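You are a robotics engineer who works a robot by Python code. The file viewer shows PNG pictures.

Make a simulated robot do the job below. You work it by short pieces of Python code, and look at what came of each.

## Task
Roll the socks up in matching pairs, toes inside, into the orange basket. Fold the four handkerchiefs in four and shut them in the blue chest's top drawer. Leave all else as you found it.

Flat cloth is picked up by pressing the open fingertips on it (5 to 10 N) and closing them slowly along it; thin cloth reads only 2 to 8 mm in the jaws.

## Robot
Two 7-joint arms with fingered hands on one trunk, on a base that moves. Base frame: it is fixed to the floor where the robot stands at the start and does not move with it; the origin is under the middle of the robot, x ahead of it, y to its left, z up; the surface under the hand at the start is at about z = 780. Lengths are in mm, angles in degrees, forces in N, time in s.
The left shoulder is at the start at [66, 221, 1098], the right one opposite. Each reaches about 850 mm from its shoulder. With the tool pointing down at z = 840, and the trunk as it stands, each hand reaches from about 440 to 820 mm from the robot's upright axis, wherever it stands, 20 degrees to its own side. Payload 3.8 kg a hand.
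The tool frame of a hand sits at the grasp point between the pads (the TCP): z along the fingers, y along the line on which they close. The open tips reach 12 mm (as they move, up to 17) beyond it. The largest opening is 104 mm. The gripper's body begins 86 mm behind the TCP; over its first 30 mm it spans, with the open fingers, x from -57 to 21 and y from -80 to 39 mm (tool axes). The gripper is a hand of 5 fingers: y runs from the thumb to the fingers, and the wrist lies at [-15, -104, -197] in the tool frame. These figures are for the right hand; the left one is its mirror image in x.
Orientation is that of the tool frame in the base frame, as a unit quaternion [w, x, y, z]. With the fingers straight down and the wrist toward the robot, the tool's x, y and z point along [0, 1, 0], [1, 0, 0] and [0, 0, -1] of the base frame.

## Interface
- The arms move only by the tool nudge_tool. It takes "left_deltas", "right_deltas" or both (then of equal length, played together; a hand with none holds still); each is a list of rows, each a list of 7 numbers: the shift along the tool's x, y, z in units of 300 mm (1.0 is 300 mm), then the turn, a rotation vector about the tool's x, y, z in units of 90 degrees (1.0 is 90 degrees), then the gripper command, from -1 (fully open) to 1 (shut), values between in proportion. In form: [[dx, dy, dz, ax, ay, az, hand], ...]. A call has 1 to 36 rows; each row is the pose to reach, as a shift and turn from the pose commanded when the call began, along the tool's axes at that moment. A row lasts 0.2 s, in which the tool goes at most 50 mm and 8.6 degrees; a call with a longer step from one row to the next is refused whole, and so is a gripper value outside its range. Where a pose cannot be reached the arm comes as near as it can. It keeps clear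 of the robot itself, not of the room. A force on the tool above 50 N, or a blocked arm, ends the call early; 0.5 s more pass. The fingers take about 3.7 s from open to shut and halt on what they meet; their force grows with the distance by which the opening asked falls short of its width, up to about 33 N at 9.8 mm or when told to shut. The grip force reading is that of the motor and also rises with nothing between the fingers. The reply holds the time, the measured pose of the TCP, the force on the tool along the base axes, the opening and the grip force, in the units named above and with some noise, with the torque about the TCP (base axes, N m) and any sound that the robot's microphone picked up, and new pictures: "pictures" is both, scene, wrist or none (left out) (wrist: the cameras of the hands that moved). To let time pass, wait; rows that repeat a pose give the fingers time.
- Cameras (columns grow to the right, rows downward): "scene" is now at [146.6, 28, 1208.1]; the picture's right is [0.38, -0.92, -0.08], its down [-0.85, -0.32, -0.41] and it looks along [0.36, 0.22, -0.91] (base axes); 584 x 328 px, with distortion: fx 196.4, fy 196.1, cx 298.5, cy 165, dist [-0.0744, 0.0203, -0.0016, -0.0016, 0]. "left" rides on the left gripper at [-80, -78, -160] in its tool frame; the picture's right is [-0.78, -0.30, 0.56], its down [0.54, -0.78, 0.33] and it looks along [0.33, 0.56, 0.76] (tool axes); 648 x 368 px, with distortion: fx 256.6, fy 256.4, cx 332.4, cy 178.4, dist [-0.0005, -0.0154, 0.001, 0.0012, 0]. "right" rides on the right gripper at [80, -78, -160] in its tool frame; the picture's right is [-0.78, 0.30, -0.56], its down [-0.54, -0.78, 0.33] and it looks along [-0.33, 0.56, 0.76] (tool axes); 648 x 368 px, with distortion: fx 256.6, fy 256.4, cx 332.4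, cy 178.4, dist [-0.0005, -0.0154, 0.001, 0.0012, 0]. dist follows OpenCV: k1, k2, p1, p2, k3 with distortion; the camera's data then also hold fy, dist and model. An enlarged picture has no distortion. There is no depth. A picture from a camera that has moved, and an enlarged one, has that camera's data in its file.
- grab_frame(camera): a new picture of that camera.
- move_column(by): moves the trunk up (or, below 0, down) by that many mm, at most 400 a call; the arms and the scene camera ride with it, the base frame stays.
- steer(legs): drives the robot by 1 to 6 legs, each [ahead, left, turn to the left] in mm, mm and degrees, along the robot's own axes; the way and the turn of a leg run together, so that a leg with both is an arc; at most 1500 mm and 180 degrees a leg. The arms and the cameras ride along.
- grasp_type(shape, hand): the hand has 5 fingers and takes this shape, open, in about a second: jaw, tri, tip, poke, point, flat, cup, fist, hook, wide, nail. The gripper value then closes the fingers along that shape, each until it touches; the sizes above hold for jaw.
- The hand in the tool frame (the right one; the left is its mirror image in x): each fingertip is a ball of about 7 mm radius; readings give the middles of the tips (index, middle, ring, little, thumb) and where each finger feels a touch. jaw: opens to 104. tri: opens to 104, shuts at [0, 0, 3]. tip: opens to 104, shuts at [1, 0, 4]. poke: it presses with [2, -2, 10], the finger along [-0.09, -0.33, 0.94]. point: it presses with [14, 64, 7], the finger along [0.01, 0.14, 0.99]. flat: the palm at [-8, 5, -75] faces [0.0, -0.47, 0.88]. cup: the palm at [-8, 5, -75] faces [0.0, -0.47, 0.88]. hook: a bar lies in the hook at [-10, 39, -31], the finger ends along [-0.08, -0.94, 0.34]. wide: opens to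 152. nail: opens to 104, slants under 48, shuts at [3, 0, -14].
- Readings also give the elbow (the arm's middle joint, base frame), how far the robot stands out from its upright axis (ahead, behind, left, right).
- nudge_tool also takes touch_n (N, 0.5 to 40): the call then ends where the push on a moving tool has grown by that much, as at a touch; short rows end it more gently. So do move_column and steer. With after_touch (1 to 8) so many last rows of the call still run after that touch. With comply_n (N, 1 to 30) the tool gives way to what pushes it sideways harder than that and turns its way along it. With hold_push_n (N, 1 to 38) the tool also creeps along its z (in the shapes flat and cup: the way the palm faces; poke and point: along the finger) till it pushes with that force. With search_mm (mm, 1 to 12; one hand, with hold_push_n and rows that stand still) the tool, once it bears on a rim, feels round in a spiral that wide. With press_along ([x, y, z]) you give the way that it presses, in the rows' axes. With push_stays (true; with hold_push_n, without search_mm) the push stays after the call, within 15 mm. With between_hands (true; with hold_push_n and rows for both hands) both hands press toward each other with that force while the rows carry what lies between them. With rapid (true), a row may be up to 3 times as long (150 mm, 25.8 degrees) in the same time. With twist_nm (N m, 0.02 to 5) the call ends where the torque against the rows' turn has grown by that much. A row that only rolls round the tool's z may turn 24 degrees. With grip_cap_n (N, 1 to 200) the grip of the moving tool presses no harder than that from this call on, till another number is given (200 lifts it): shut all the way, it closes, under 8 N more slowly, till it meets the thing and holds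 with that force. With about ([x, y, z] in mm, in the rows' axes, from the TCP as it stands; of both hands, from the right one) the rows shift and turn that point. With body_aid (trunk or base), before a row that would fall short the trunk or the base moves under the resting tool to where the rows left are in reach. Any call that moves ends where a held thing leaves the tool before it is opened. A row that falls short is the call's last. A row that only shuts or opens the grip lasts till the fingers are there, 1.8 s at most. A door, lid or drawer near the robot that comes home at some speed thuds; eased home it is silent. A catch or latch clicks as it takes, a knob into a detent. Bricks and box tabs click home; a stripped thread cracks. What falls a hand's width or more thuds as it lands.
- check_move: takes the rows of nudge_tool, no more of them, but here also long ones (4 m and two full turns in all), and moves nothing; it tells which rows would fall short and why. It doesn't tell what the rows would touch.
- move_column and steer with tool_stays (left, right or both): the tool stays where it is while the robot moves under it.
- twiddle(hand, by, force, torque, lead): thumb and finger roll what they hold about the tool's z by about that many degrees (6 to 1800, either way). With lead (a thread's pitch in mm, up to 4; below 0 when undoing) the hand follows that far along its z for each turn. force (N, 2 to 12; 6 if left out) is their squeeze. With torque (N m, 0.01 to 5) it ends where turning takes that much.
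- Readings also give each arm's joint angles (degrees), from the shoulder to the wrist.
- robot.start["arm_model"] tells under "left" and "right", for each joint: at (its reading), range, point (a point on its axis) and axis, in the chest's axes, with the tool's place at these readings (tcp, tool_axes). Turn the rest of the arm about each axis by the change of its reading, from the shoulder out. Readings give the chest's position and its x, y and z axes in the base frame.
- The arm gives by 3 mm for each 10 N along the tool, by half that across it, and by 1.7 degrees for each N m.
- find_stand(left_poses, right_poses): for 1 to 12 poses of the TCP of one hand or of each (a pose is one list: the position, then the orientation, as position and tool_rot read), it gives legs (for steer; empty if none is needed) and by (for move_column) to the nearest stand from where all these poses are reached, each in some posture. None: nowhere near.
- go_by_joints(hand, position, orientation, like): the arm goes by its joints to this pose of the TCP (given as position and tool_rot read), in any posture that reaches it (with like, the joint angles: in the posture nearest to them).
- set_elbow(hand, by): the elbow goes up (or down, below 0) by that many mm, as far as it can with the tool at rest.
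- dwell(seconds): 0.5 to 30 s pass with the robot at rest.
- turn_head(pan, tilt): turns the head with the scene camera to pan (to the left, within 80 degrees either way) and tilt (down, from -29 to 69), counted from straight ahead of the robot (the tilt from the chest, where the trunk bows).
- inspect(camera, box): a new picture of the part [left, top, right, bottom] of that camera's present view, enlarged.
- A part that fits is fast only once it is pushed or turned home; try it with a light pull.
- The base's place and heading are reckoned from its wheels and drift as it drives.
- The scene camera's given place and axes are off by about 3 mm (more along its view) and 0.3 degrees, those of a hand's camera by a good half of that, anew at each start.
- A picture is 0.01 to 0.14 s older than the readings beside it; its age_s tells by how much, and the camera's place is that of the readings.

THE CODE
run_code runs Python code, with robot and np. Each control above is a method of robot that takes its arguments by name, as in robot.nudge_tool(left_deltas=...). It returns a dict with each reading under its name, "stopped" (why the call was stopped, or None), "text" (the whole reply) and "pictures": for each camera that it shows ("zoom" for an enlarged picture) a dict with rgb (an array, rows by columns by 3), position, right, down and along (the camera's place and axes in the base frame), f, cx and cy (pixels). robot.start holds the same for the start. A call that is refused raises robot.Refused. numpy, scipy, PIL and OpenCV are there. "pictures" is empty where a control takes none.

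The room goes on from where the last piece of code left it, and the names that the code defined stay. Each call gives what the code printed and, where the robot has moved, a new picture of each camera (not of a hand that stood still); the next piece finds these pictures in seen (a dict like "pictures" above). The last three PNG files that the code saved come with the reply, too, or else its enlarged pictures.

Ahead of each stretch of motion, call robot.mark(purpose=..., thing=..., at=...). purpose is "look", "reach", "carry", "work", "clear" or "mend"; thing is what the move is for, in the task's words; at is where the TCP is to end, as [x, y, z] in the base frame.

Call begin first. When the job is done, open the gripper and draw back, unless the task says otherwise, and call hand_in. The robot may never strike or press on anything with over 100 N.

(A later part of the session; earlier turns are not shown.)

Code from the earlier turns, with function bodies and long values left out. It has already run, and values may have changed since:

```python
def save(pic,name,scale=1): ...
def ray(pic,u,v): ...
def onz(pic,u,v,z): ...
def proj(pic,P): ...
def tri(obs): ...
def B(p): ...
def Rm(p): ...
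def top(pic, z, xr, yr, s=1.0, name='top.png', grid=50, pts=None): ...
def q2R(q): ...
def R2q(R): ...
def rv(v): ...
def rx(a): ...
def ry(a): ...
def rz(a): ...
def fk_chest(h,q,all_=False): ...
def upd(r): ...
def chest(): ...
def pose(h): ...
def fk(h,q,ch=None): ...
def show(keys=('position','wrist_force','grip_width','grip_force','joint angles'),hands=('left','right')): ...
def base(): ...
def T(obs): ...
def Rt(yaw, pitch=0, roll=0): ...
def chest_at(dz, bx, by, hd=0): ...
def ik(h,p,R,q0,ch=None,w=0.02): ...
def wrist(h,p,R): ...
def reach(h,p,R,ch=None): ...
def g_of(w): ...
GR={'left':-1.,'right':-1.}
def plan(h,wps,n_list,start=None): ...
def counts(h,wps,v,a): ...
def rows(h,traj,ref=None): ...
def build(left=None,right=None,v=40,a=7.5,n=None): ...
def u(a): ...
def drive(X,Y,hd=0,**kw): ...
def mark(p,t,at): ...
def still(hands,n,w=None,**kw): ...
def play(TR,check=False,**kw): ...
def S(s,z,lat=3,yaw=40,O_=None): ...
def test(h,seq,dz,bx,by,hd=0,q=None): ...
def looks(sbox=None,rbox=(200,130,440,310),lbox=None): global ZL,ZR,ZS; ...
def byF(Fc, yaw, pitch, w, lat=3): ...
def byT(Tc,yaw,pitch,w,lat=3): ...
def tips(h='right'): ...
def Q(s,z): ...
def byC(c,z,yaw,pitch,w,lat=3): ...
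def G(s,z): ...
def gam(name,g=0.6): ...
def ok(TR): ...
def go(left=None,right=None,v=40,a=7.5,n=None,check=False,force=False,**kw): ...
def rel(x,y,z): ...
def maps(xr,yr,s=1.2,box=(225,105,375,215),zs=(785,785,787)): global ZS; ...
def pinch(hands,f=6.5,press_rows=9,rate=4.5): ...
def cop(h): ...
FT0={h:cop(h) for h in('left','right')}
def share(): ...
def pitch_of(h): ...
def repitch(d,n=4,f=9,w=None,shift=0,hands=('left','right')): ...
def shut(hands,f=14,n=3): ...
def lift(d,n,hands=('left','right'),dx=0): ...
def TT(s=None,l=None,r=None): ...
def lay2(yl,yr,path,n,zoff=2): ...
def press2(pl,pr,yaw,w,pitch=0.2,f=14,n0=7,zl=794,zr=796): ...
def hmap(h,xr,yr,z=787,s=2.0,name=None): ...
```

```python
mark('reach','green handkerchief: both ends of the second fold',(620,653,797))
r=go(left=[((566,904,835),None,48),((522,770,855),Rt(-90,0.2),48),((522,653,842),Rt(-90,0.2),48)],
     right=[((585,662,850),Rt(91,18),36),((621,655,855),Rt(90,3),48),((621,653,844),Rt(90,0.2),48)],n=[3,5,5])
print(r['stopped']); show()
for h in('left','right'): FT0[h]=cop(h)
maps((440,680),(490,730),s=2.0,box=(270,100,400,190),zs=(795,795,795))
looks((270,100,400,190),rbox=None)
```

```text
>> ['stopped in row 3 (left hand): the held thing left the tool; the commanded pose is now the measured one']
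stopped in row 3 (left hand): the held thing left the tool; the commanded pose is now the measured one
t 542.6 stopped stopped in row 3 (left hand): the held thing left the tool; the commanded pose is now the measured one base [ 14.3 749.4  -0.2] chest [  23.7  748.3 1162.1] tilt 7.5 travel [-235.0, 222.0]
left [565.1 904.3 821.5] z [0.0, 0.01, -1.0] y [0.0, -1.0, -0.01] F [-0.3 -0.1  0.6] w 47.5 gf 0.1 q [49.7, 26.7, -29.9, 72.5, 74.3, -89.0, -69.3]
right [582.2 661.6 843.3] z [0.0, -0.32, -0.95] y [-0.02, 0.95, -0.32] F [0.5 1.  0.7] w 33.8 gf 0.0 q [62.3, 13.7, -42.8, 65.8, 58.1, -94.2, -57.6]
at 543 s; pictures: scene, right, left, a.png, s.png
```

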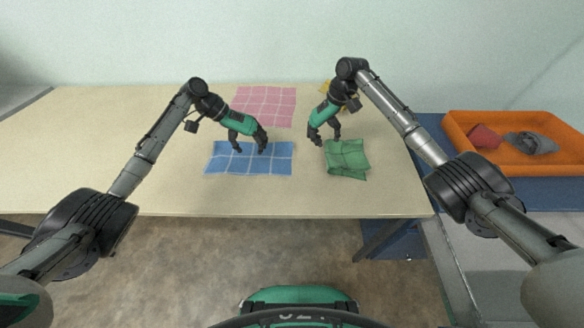

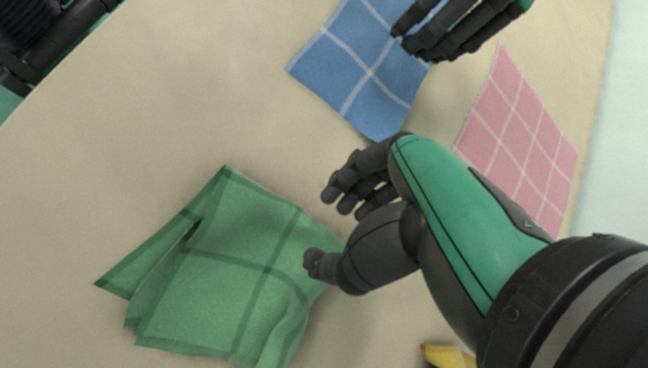

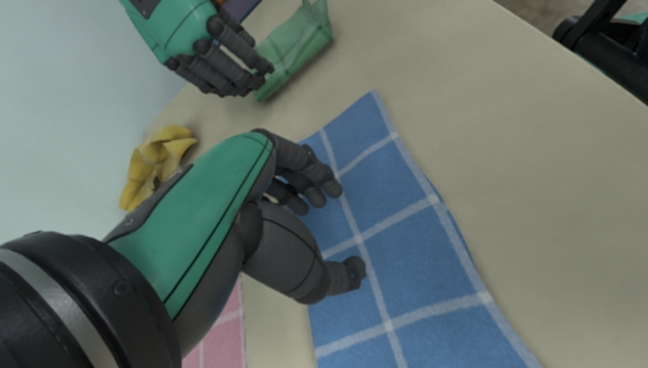

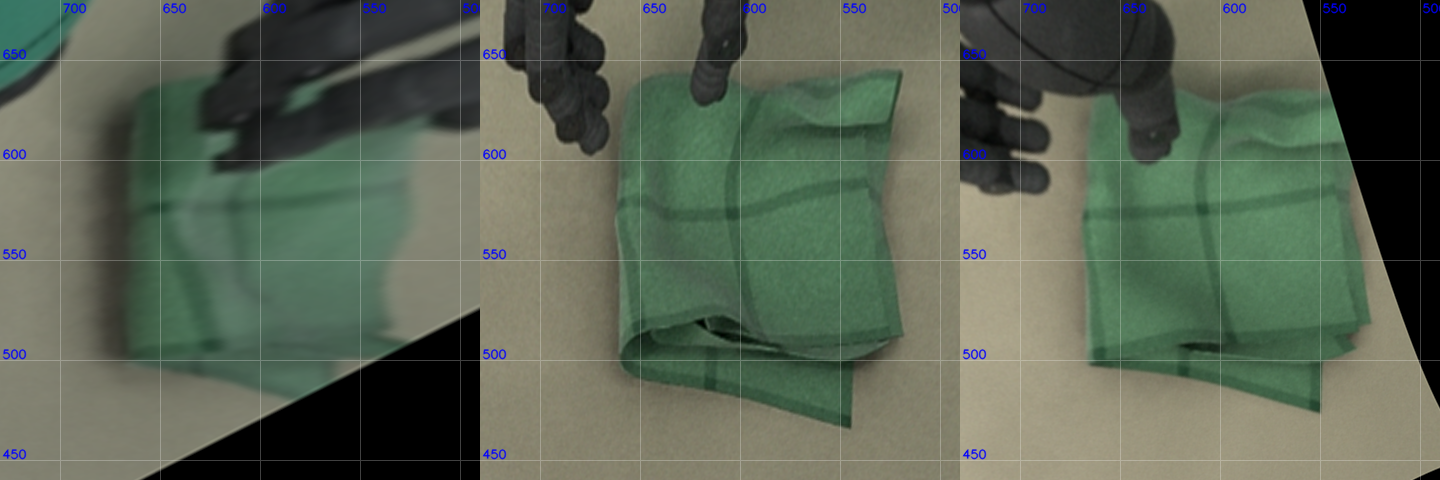

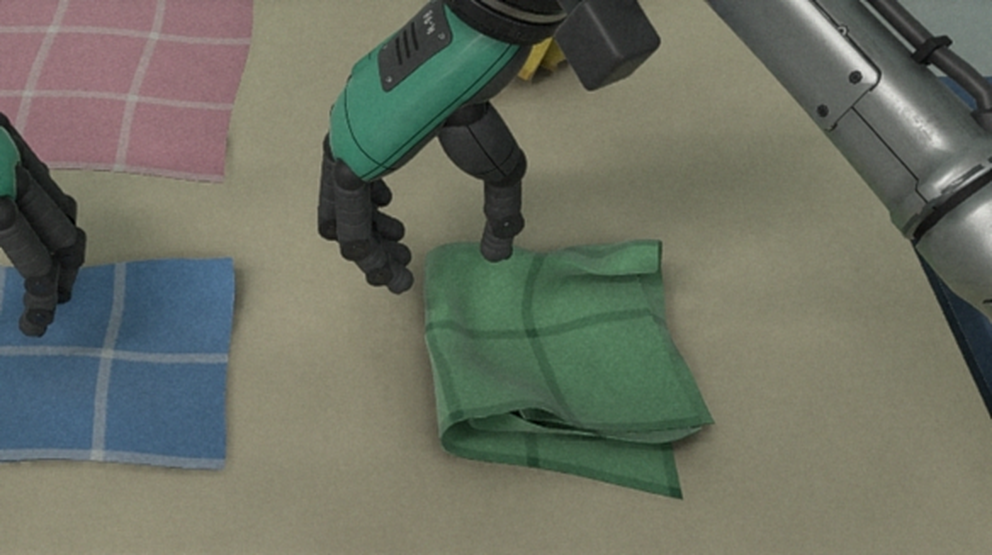

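```python
GR['left']=g_of(48); GR['right']=g_of(34)
r=go(left=[((530,780,855),Rt(-90,0.2),48),((525,653,844),Rt(-90,0.2),48)],
     right=[((623,655,855),Rt(90,3),48),((623,653,846),Rt(90,0.2),48)],n=[4,5])
print(r['stopped']); show()
for h in('left','right'): FT0[h]=cop(h)
maps((440,680),(490,730),s=2.0,box=(270,100,400,190),zs=(795,795,795))
looks((270,100,400,190),rbox=None)
```

```text
None
t 545.5 stopped None base [ 14.3 749.4  -0.2] chest [  23.9  748.4 1162.2] tilt 7.5 travel [-235.0, 222.0]
left [525.4 652.7 844. ] z [-0.0, 0.0, -1.0] y [0.0, -1.0, -0.0] F [-0.2 -0.5  0.6] w 48.0 gf 0.2 q [56.1, 4.4, -46.9, 72.9, 63.1, -78.7, -44.6]
right [622.3 654.  847. ] z [-0.0, -0.01, -1.0] y [-0.0, 1.0, -0.01] F [0.4 0.8 0.7] w 44.9 gf 0.0 q [64.1, 12.4, -32.5, 50.6, 68.7, -88.1, -72.3]
at 546 s; pictures: scene, right, left, a.png, s.png
```

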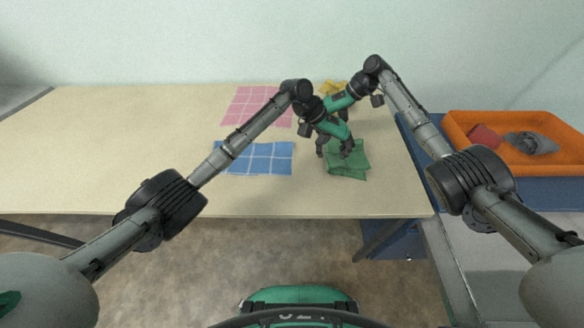

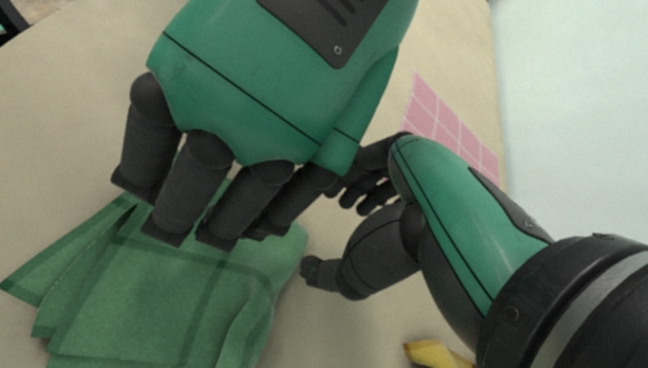

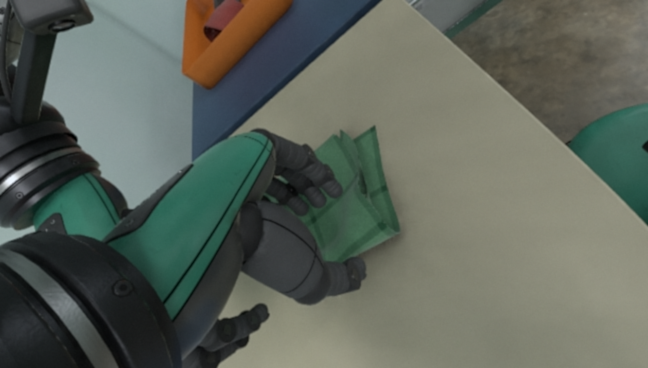

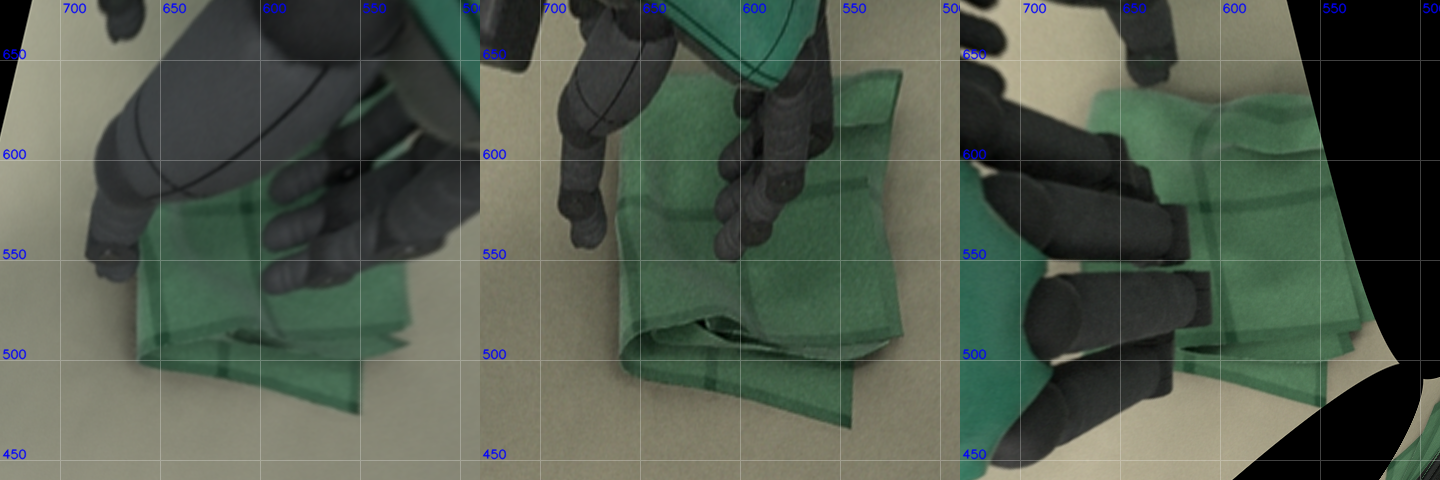

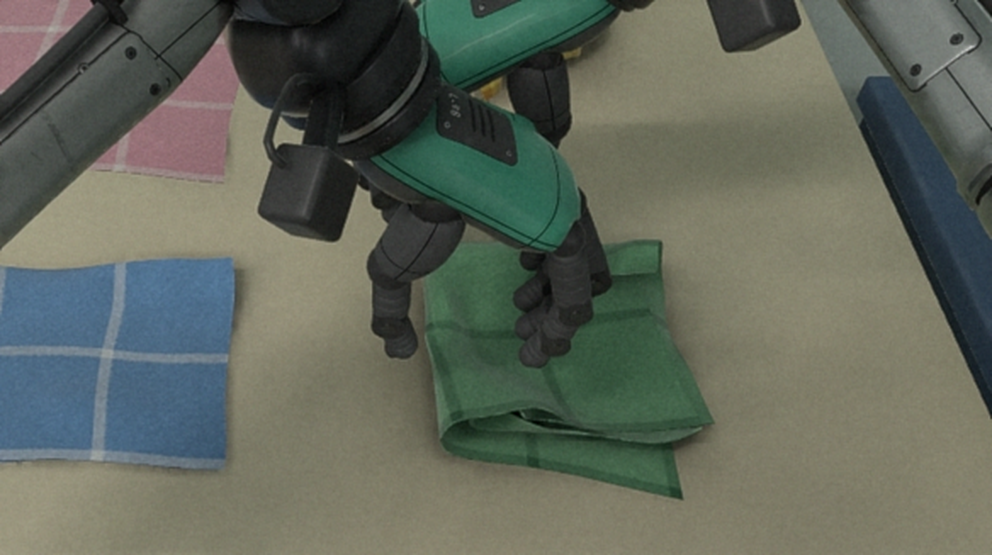

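```python
r=go(left=[((524,652,796),None,48)],right=[((619,653,798),None,48)],n=[5])
print(r['stopped'])
r=still(['left','right'],4,hold_push_n=12)
print(r['stopped']); share(); show()
looks((290,120,400,195),rbox=(150,130,420,340),lbox=(250,110,450,320))
```

```text
None
  >> ['right_touch: [[9.8, 33.4, 12.1], [-7.5, 30.0, 11.4], -, -, -]']
None
left [524.  651.6 796.1] Fz 11.0 CoP tool x,y [-1.8 27.3] tips z [792.6 793.  796.8 792.4]
right [619.  653.3 796.4] Fz 10.3 CoP tool x,y [  0.4 -30.7] tips z [791.6 791.3 795.5 793.8]
t 548.3 stopped None base [ 14.4 749.4  -0.2] chest [  21.6  749.1 1162.5] tilt 7.3 travel [-235.0, 222.0]
left [524.  651.6 796.1] z [0.0, -0.01, -1.0] y [0.0, -1.0, 0.01] F [ 0.5  0.8 11.6] w 47.0 gf 0.1 q [52.8, 3.8, -47.8, 68.3, 62.4, -73.3, -49.6]
right [619.  653.3 796.4] z [0.0, -0.01, -1.0] y [-0.0, 1.0, -0.01] F [ 0.  1. 11.] w 48.4 gf 0.1 q [61.7, 10.9, -33.0, 45.0, 67.7, -83.3, -77.7]
at 548 s; pictures: scene, right, left, s.png, r.png, l.png
```

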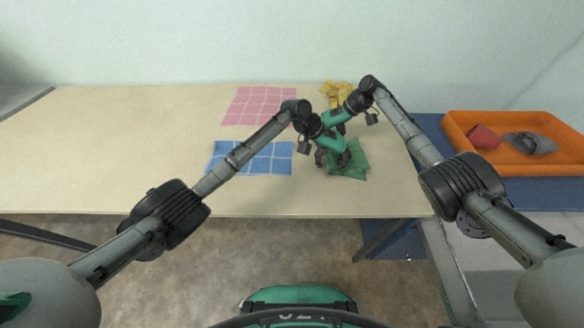

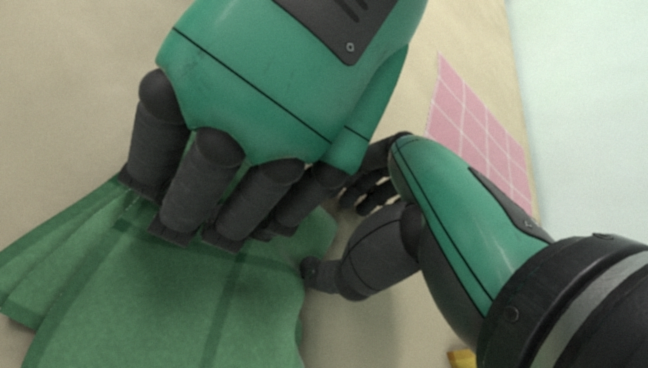

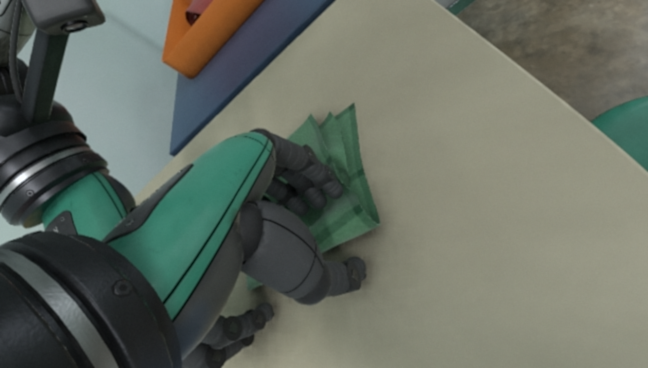

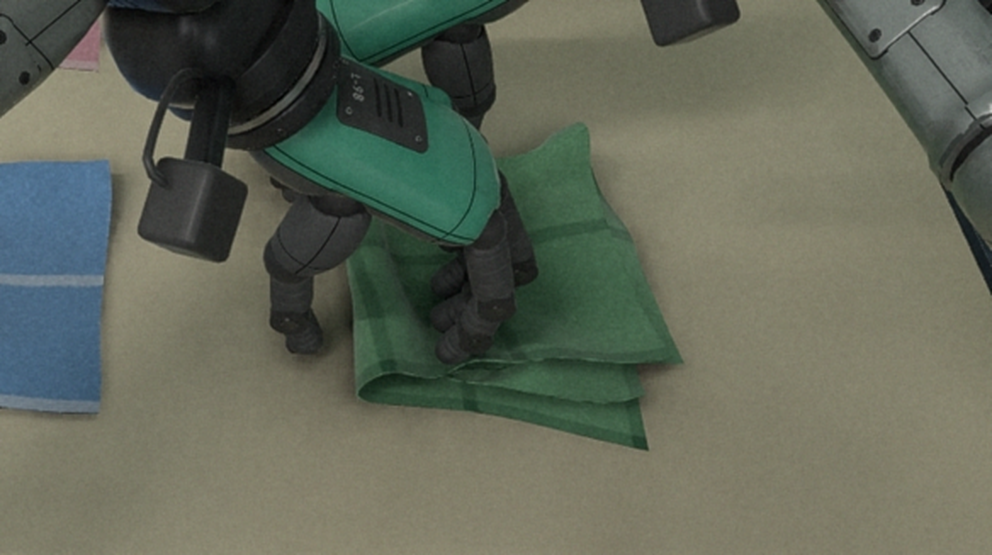

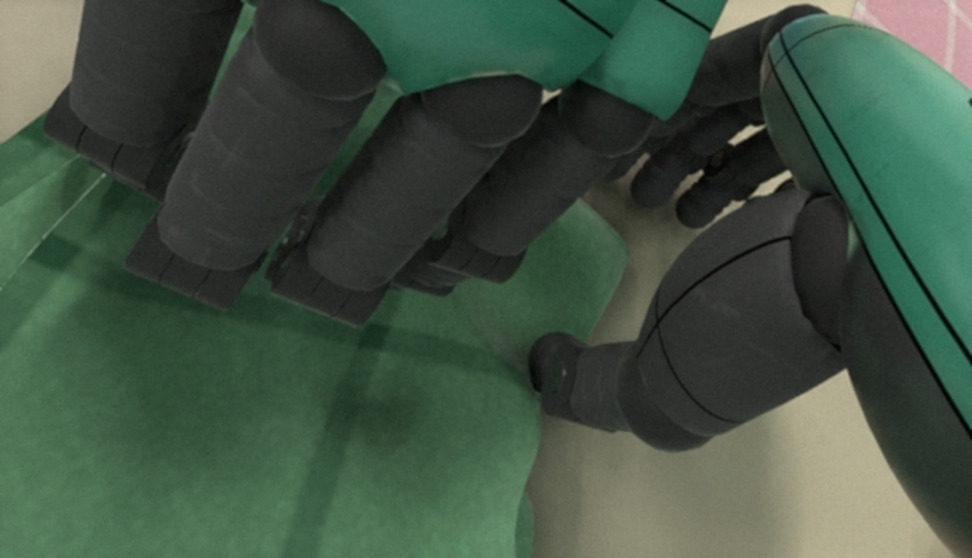

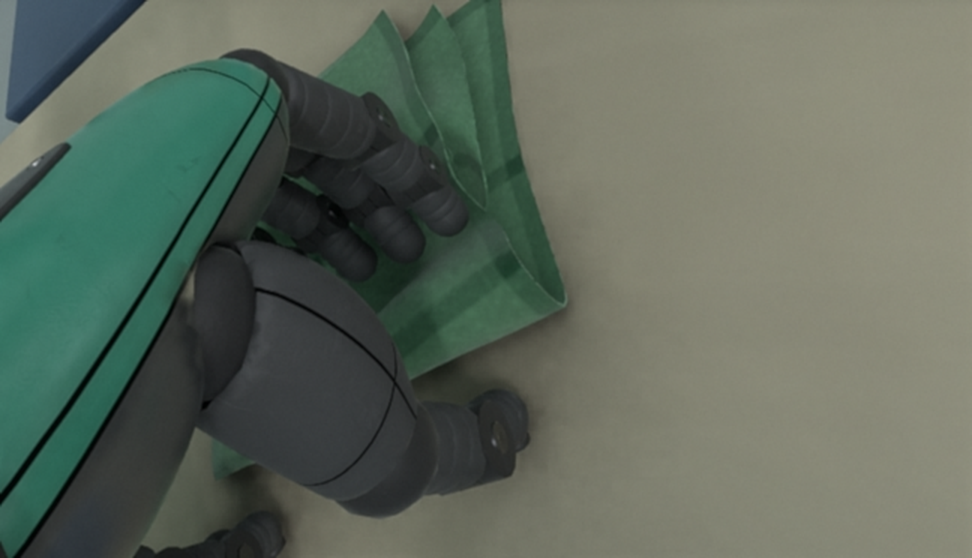

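```python
mark('mend','green handkerchief: square the top half',(524,676,799))
r=go(left=[((524,652,799.5),None,48)],n=[2]); print(r['stopped']); show(hands=('left',))
r=go(left=[((525,668,799.5),None,48)],n=[4]); print(r['stopped']); show()
looks((290,120,400,195),rbox=None,lbox=(250,70,450,320))
```

```text
>> ['right_touch: [[10.3, 32.9, 12.3], [-7.9, 30.4, 12.1], -, -, -]']
None
t 549.2 stopped None base [ 14.3 749.4  -0.2] chest [  21.9  748.9 1162.4] tilt 7.4 travel [-235.0, 222.0]
left [523.7 652.6 796.6] z [0.0, -0.0, -1.0] y [0.0, -1.0, 0.0] F [0.7 0.7 6.5] w 49.0 gf 0.0 q [52.8, 3.9, -47.9, 68.6, 62.2, -73.6, -49.3]
  >> ['right_touch: [-, [-6.5, 29.7, 11.9], -, -, -]']
None
t 550.5 stopped None base [ 14.3 749.4  -0.2] chest [  22.3  748.7 1162.3] tilt 7.4 travel [-235.0, 222.0]
left [524.8 667.9 797.1] z [0.0, 0.0, -1.0] y [0.0, -1.0, 0.0] F [-0.3 -1.2  2.4] w 48.5 gf 0.1 q [52.3, 5.9, -47.2, 70.4, 62.9, -74.7, -49.7]
right [619.4 652.8 796.5] z [0.0, -0.01, -1.0] y [-0.0, 1.0, -0.01] F [-0.4  0.7 12. ] w 48.0 gf 0.1 q [61.7, 10.9, -33.0, 45.1, 67.6, -83.4, -77.6]
at 551 s; pictures: scene, left, s.png, l.png
```

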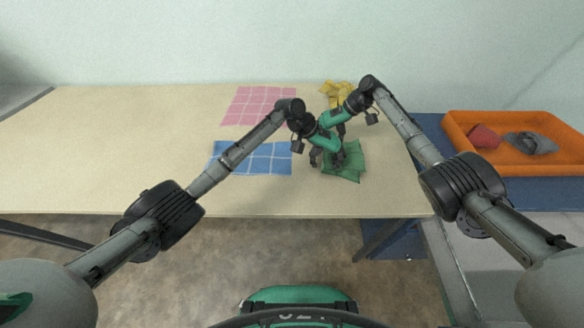

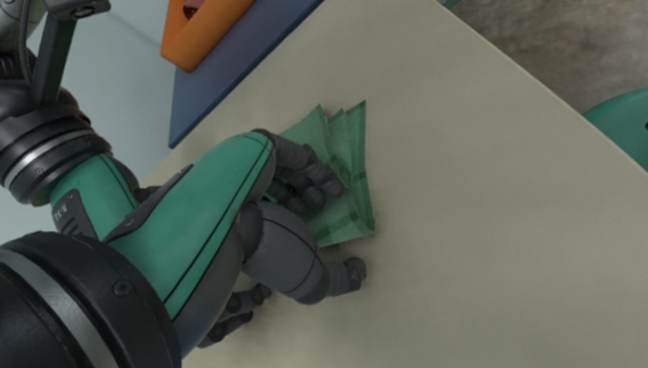

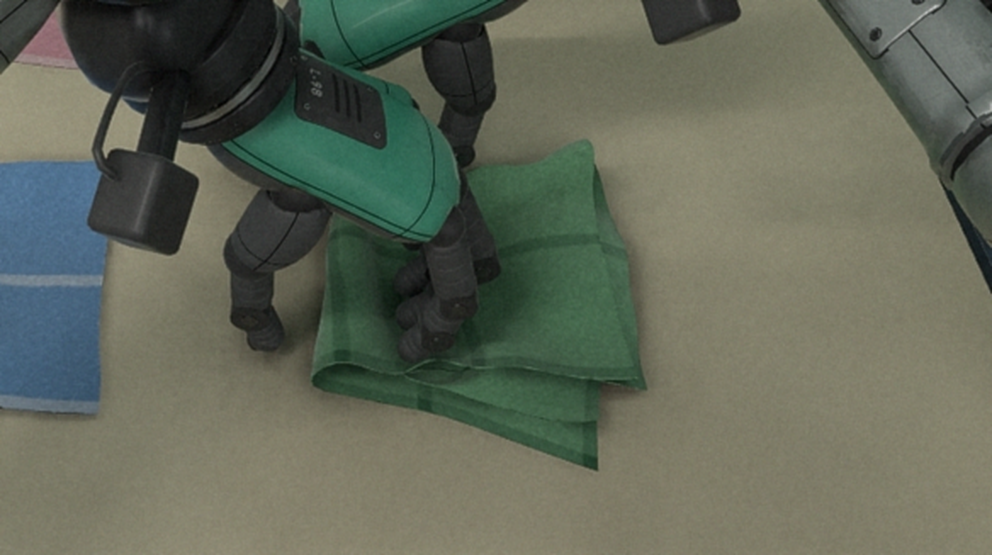

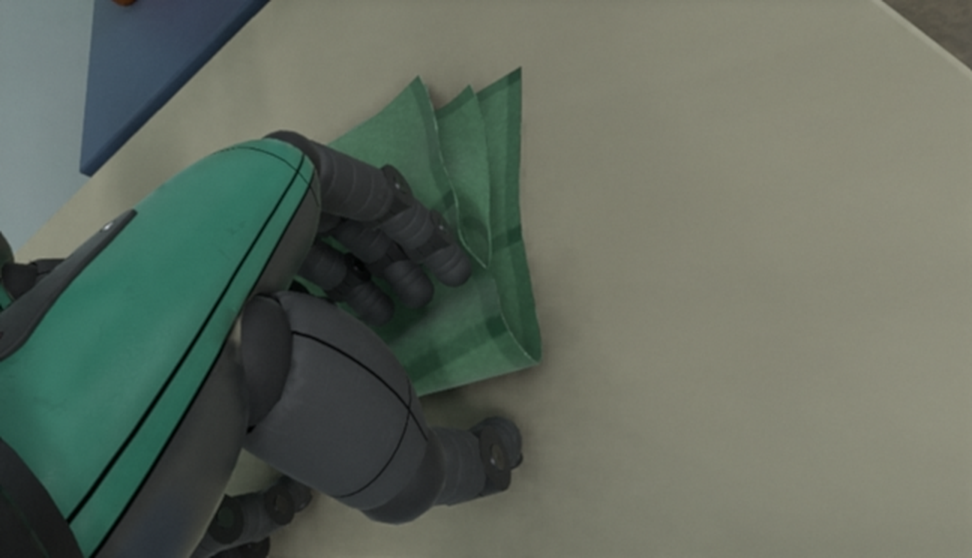

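```python
maps((430,670),(490,730),s=2.0,box=(270,100,400,190),zs=(785,785,790))
print(TT(s=(597,470),l=(521,68)),TT(s=(597,421),l=(470,86)),TT(s=(646,390),l=(418,76)),TT(s=(313,381),l=(540,360)),TT(s=(343,357),l=(495,325)),TT(s=(425,403),l=(508,235)))
print(tips('left'))
```

```text
(array([463.1, 594.5, 817. ]), [4.8, 4.8]) (array([481.4, 594.4, 827.3]), [7.2, 7.2]) (array([500.3, 566.5, 823.7]), [9.1, 9.1]) (array([464. , 725.4, 895.6]), [4.8, 4.8]) (array([469.3, 716.3, 899.7]), [0.1, 0.1]) (array([477.4, 677. , 855.8]), [1.2, 1.2])
[[518.4 638.  792.9]
 [535.9 635.8 793.6]
 [553.2 637.  797.3]
 [567.5 634.6 808.9]
 [524.5 699.7 793.8]]
at 551 s; pictures: a.png
```

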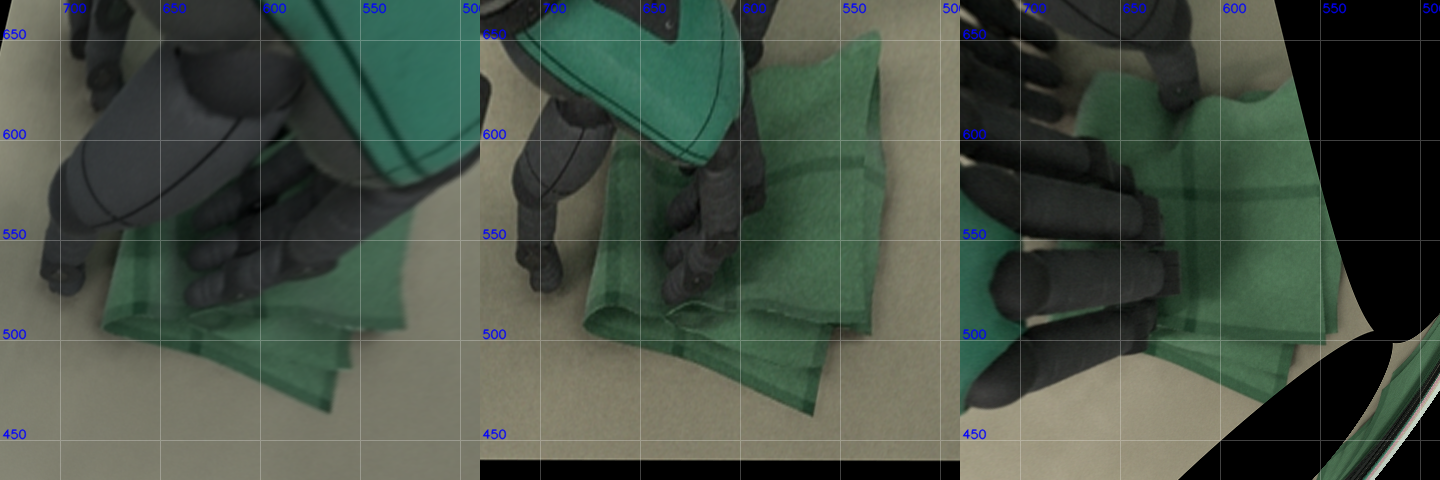

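```python
mark('work','green handkerchief: take both ends of the fold',(619,653,797))
r=go(left=[((526,668,798.5),Rt(-90,3.5),48)],right=[(None,Rt(90,1.2),48)],n=[2]); print(r['stopped']); share()
r=still(['left','right'],2,w=0); print(r['stopped']); show()
print(tips('left')); print(tips('right'))
looks((290,120,400,195),rbox=(150,130,420,340),lbox=(250,70,450,320))
```

```text
>> ['right_touch: [-, [-8.9, 29.7, 12.1], -, -, -]']
None
right [619.4 653.2 796.3] Fz 9.5 CoP tool x,y [ -3.5 -12.4] tips z [791.6 791.4 795.5 793.6]
  >> ['right_touch: [[10.2, 11.8, 11.2], -, -, -, -]']
None
t 553.1 stopped None base [ 14.4 749.3  -0.2] chest [  22.5  748.5 1162.3] tilt 7.4 travel [-235.0, 222.0]
left [526.5 668.  798.5] z [0.0, 0.06, -1.0] y [0.0, -1.0, -0.06] F [ 1.9 -1.2  1.6] w 11.6 gf 32.8 q [54.2, 4.8, -48.8, 69.2, 60.9, -76.4, -47.8]
right [618.1 653.4 795.4] z [-0.0, -0.0, -1.0] y [-0.0, 1.0, -0.0] F [-4.3  0.4 10.7] w 11.3 gf 32.9 q [61.4, 11.0, -32.7, 45.1, 68.0, -83.4, -77.9]
[[516.2 656.9 795.6]
 [538.2 657.3 794.9]
 [554.8 657.9 797.6]
 [569.7 655.2 809.6]
 [524.7 665.7 801.1]]
[[611.7 665.2 793.1]
 [629.1 665.5 792.7]
 [646.2 660.9 795.2]
 [661.9 663.2 807.5]
 [616.3 651.9 798.1]]
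at 554 s; pictures: scene, right, left, s.png, r.png, l.png
```

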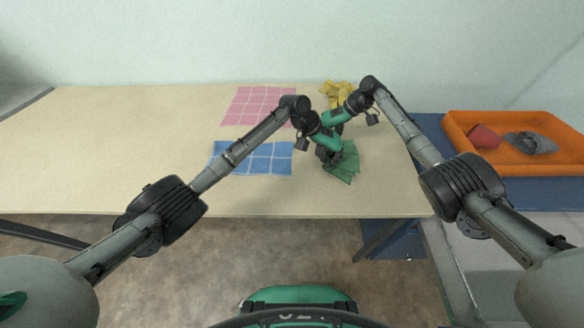

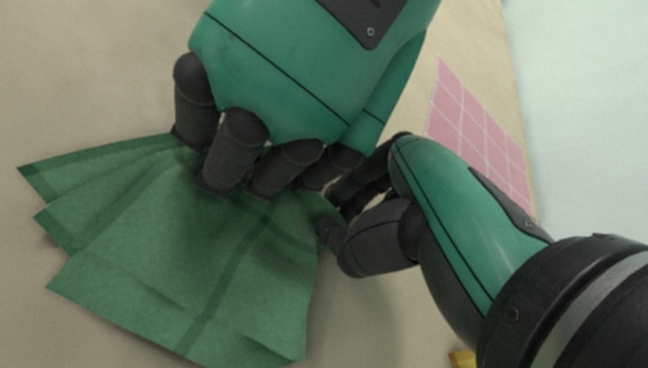

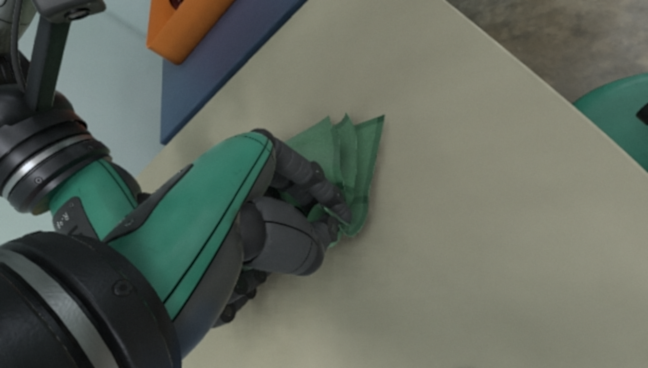

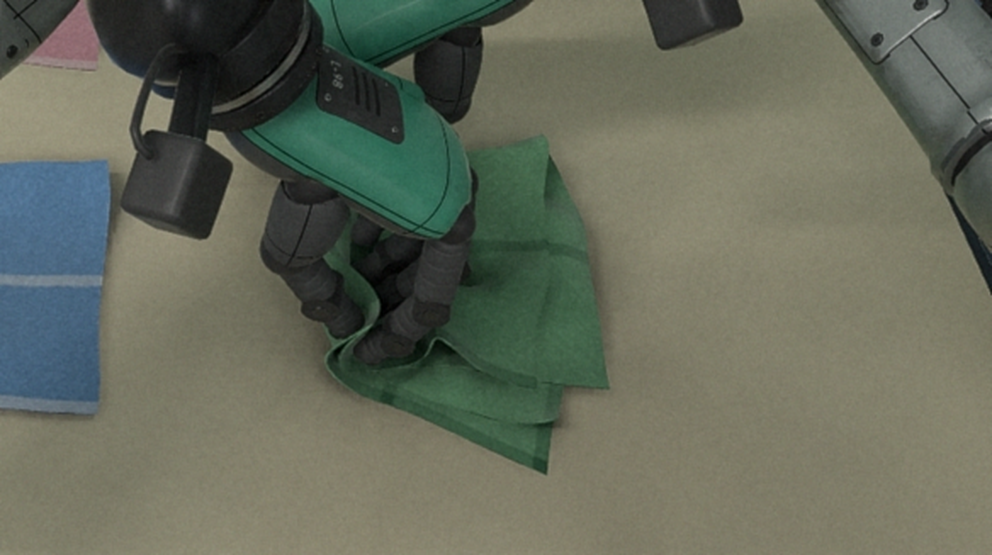

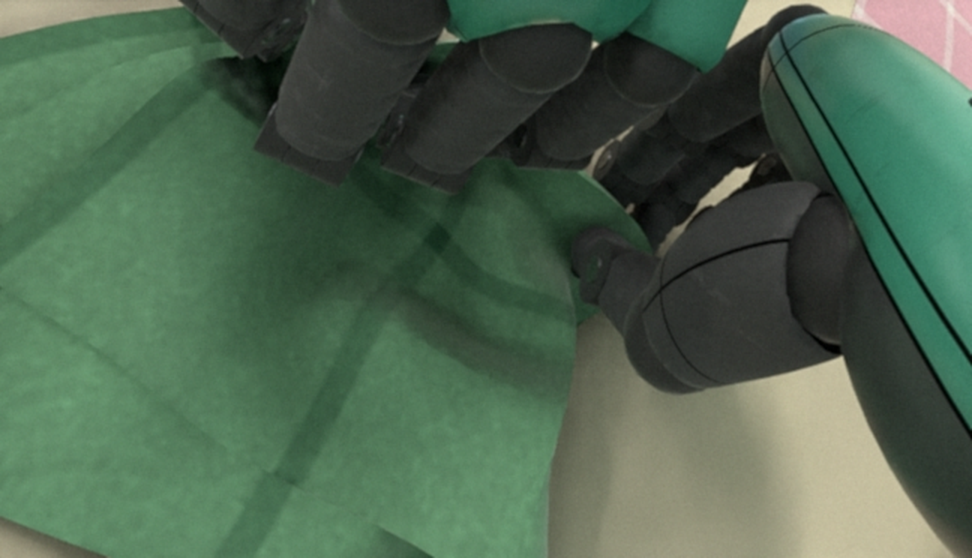

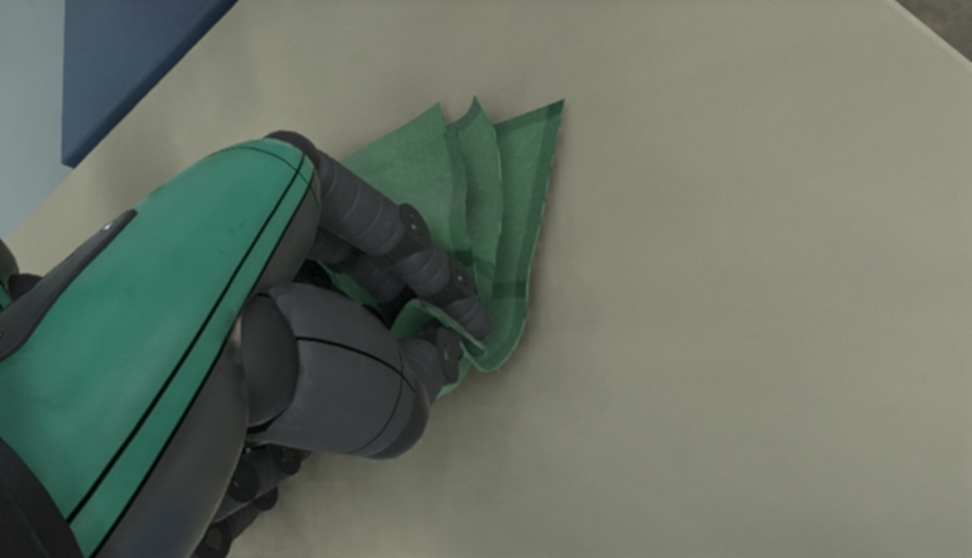

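```python
r=go(left=[((527,666,845),Rt(-90,0),0),((520,660,950),None,0)],right=[((617,654,845),Rt(90,0),0),((610,660,952),None,0)],n=[5,6]); print(r['stopped']); show()
looks((270,70,400,185),rbox=(100,100,420,368),lbox=(250,70,520,340))
```

```text
None
t 557.4 stopped None base [ 14.3 749.4  -0.2] chest [  23.7  748.2 1162.3] tilt 7.5 travel [-235.0, 222.0]
left [520.5 660.  949.1] z [0.0, 0.0, -1.0] y [-0.01, -1.0, -0.0] F [ 3.7 -0.2  0. ] w 0.1 gf 32.2 q [63.5, 4.4, -42.5, 79.5, 66.3, -89.4, -36.9]
right [610.1 659.8 946.3] z [-0.0, -0.01, -1.0] y [0.0, 1.0, -0.01] F [-3.6  0.6  1. ] w 3.1 gf 32.9 q [68.1, 13.9, -29.6, 61.6, 69.7, -97.5, -60.9]
at 558 s; pictures: scene, right, left, s.png, r.png, l.png
```

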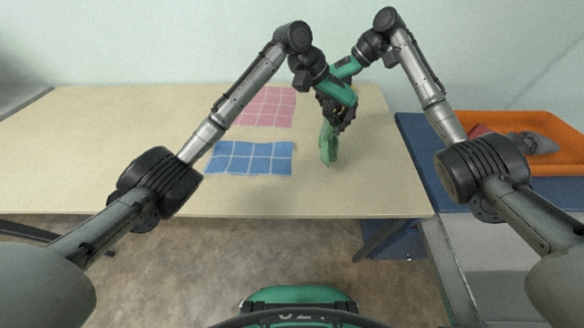

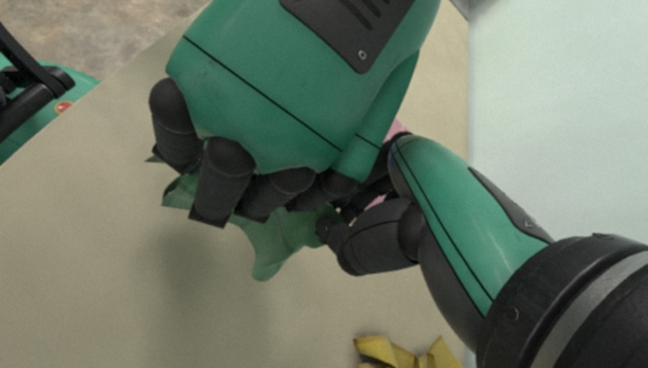

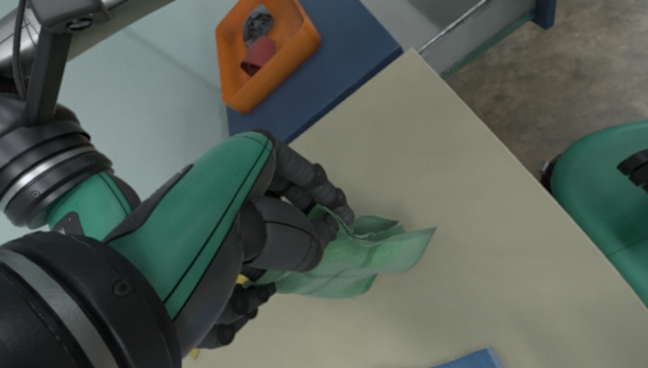

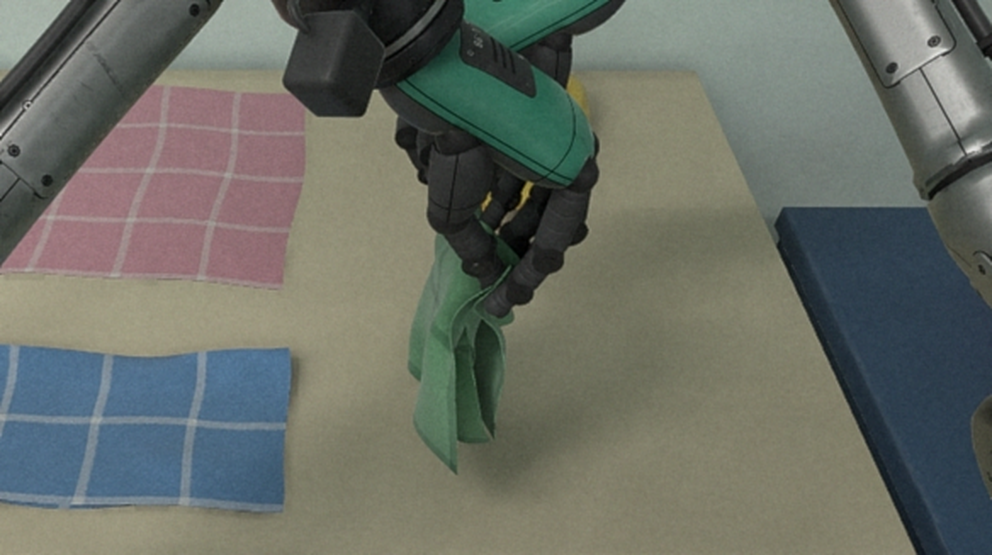

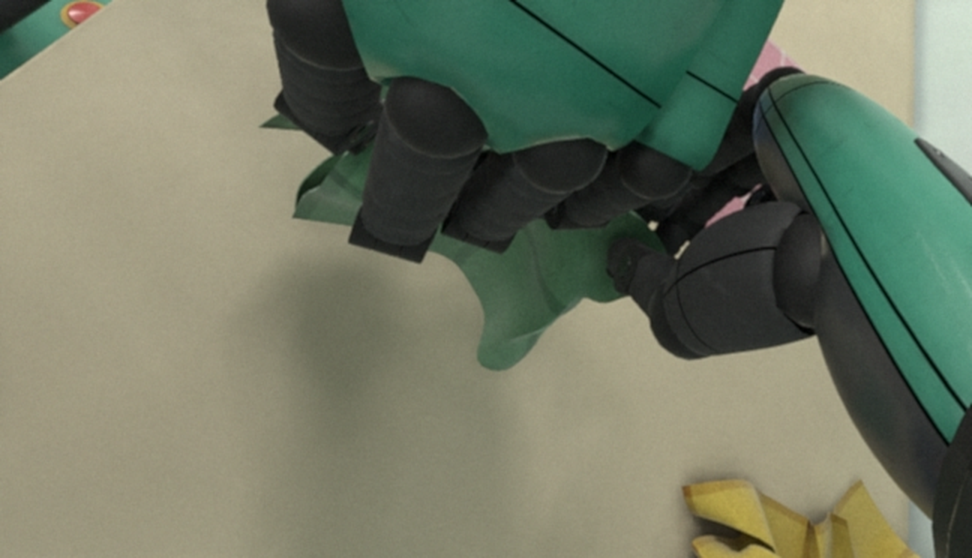

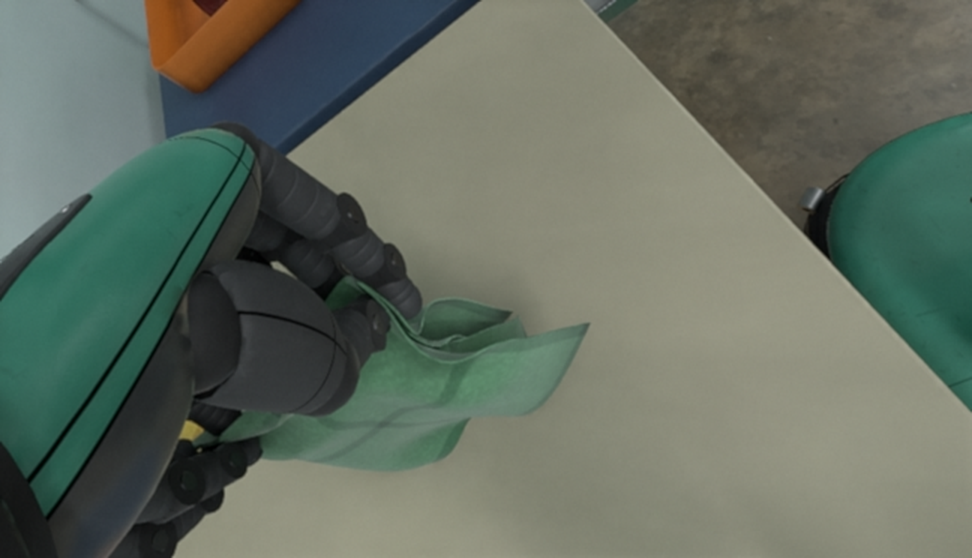

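```python
print('L4',TT(s=(457,473),l=(589,323),r=(260,127)))
print('L1',TT(s=(494,438),l=(511,312),r=(294,217)))
print('L2?',TT(s=(488,442),l=(525,335)))
print('Mr',TT(s=(512,320),r=(490,368)))
print('Ml',TT(s=(412,375),l=(440,460)),TT(s=(412,375),l=(400,470)),TT(s=(418,380),l=(469,420)))
p=robot.inspect(camera='scene',box=[305,110,365,175])['pictures']['zoom']; save(p,'s.png',2.4); gam('s.png',0.7)
p=robot.inspect(camera='left',box=[290,190,450,310])['pictures']['zoom']; save(p,'l.png',1.6); gam('l.png',0.7)
```

```text
L4 (array([471. , 666.8, 855.8]), [0.7, 0.7, 0.6])
L1 (array([502.3, 641.4, 849.4]), [1.4, 1.0, 0.8])
L2? (array([506. , 646.6, 837.4]), [5.0, 5.0])
Mr (array([608.2, 617.7, 847.1]), [3.1, 3.1])
Ml (array([590.7, 682.2, 808.7]), [1.2, 1.2]) (array([660.5, 667.6, 734.7]), [2.9, 2.9]) (array([545.3, 682.3, 854.1]), [1.6, 1.6])
at 558 s; pictures: s.png, l.png
```

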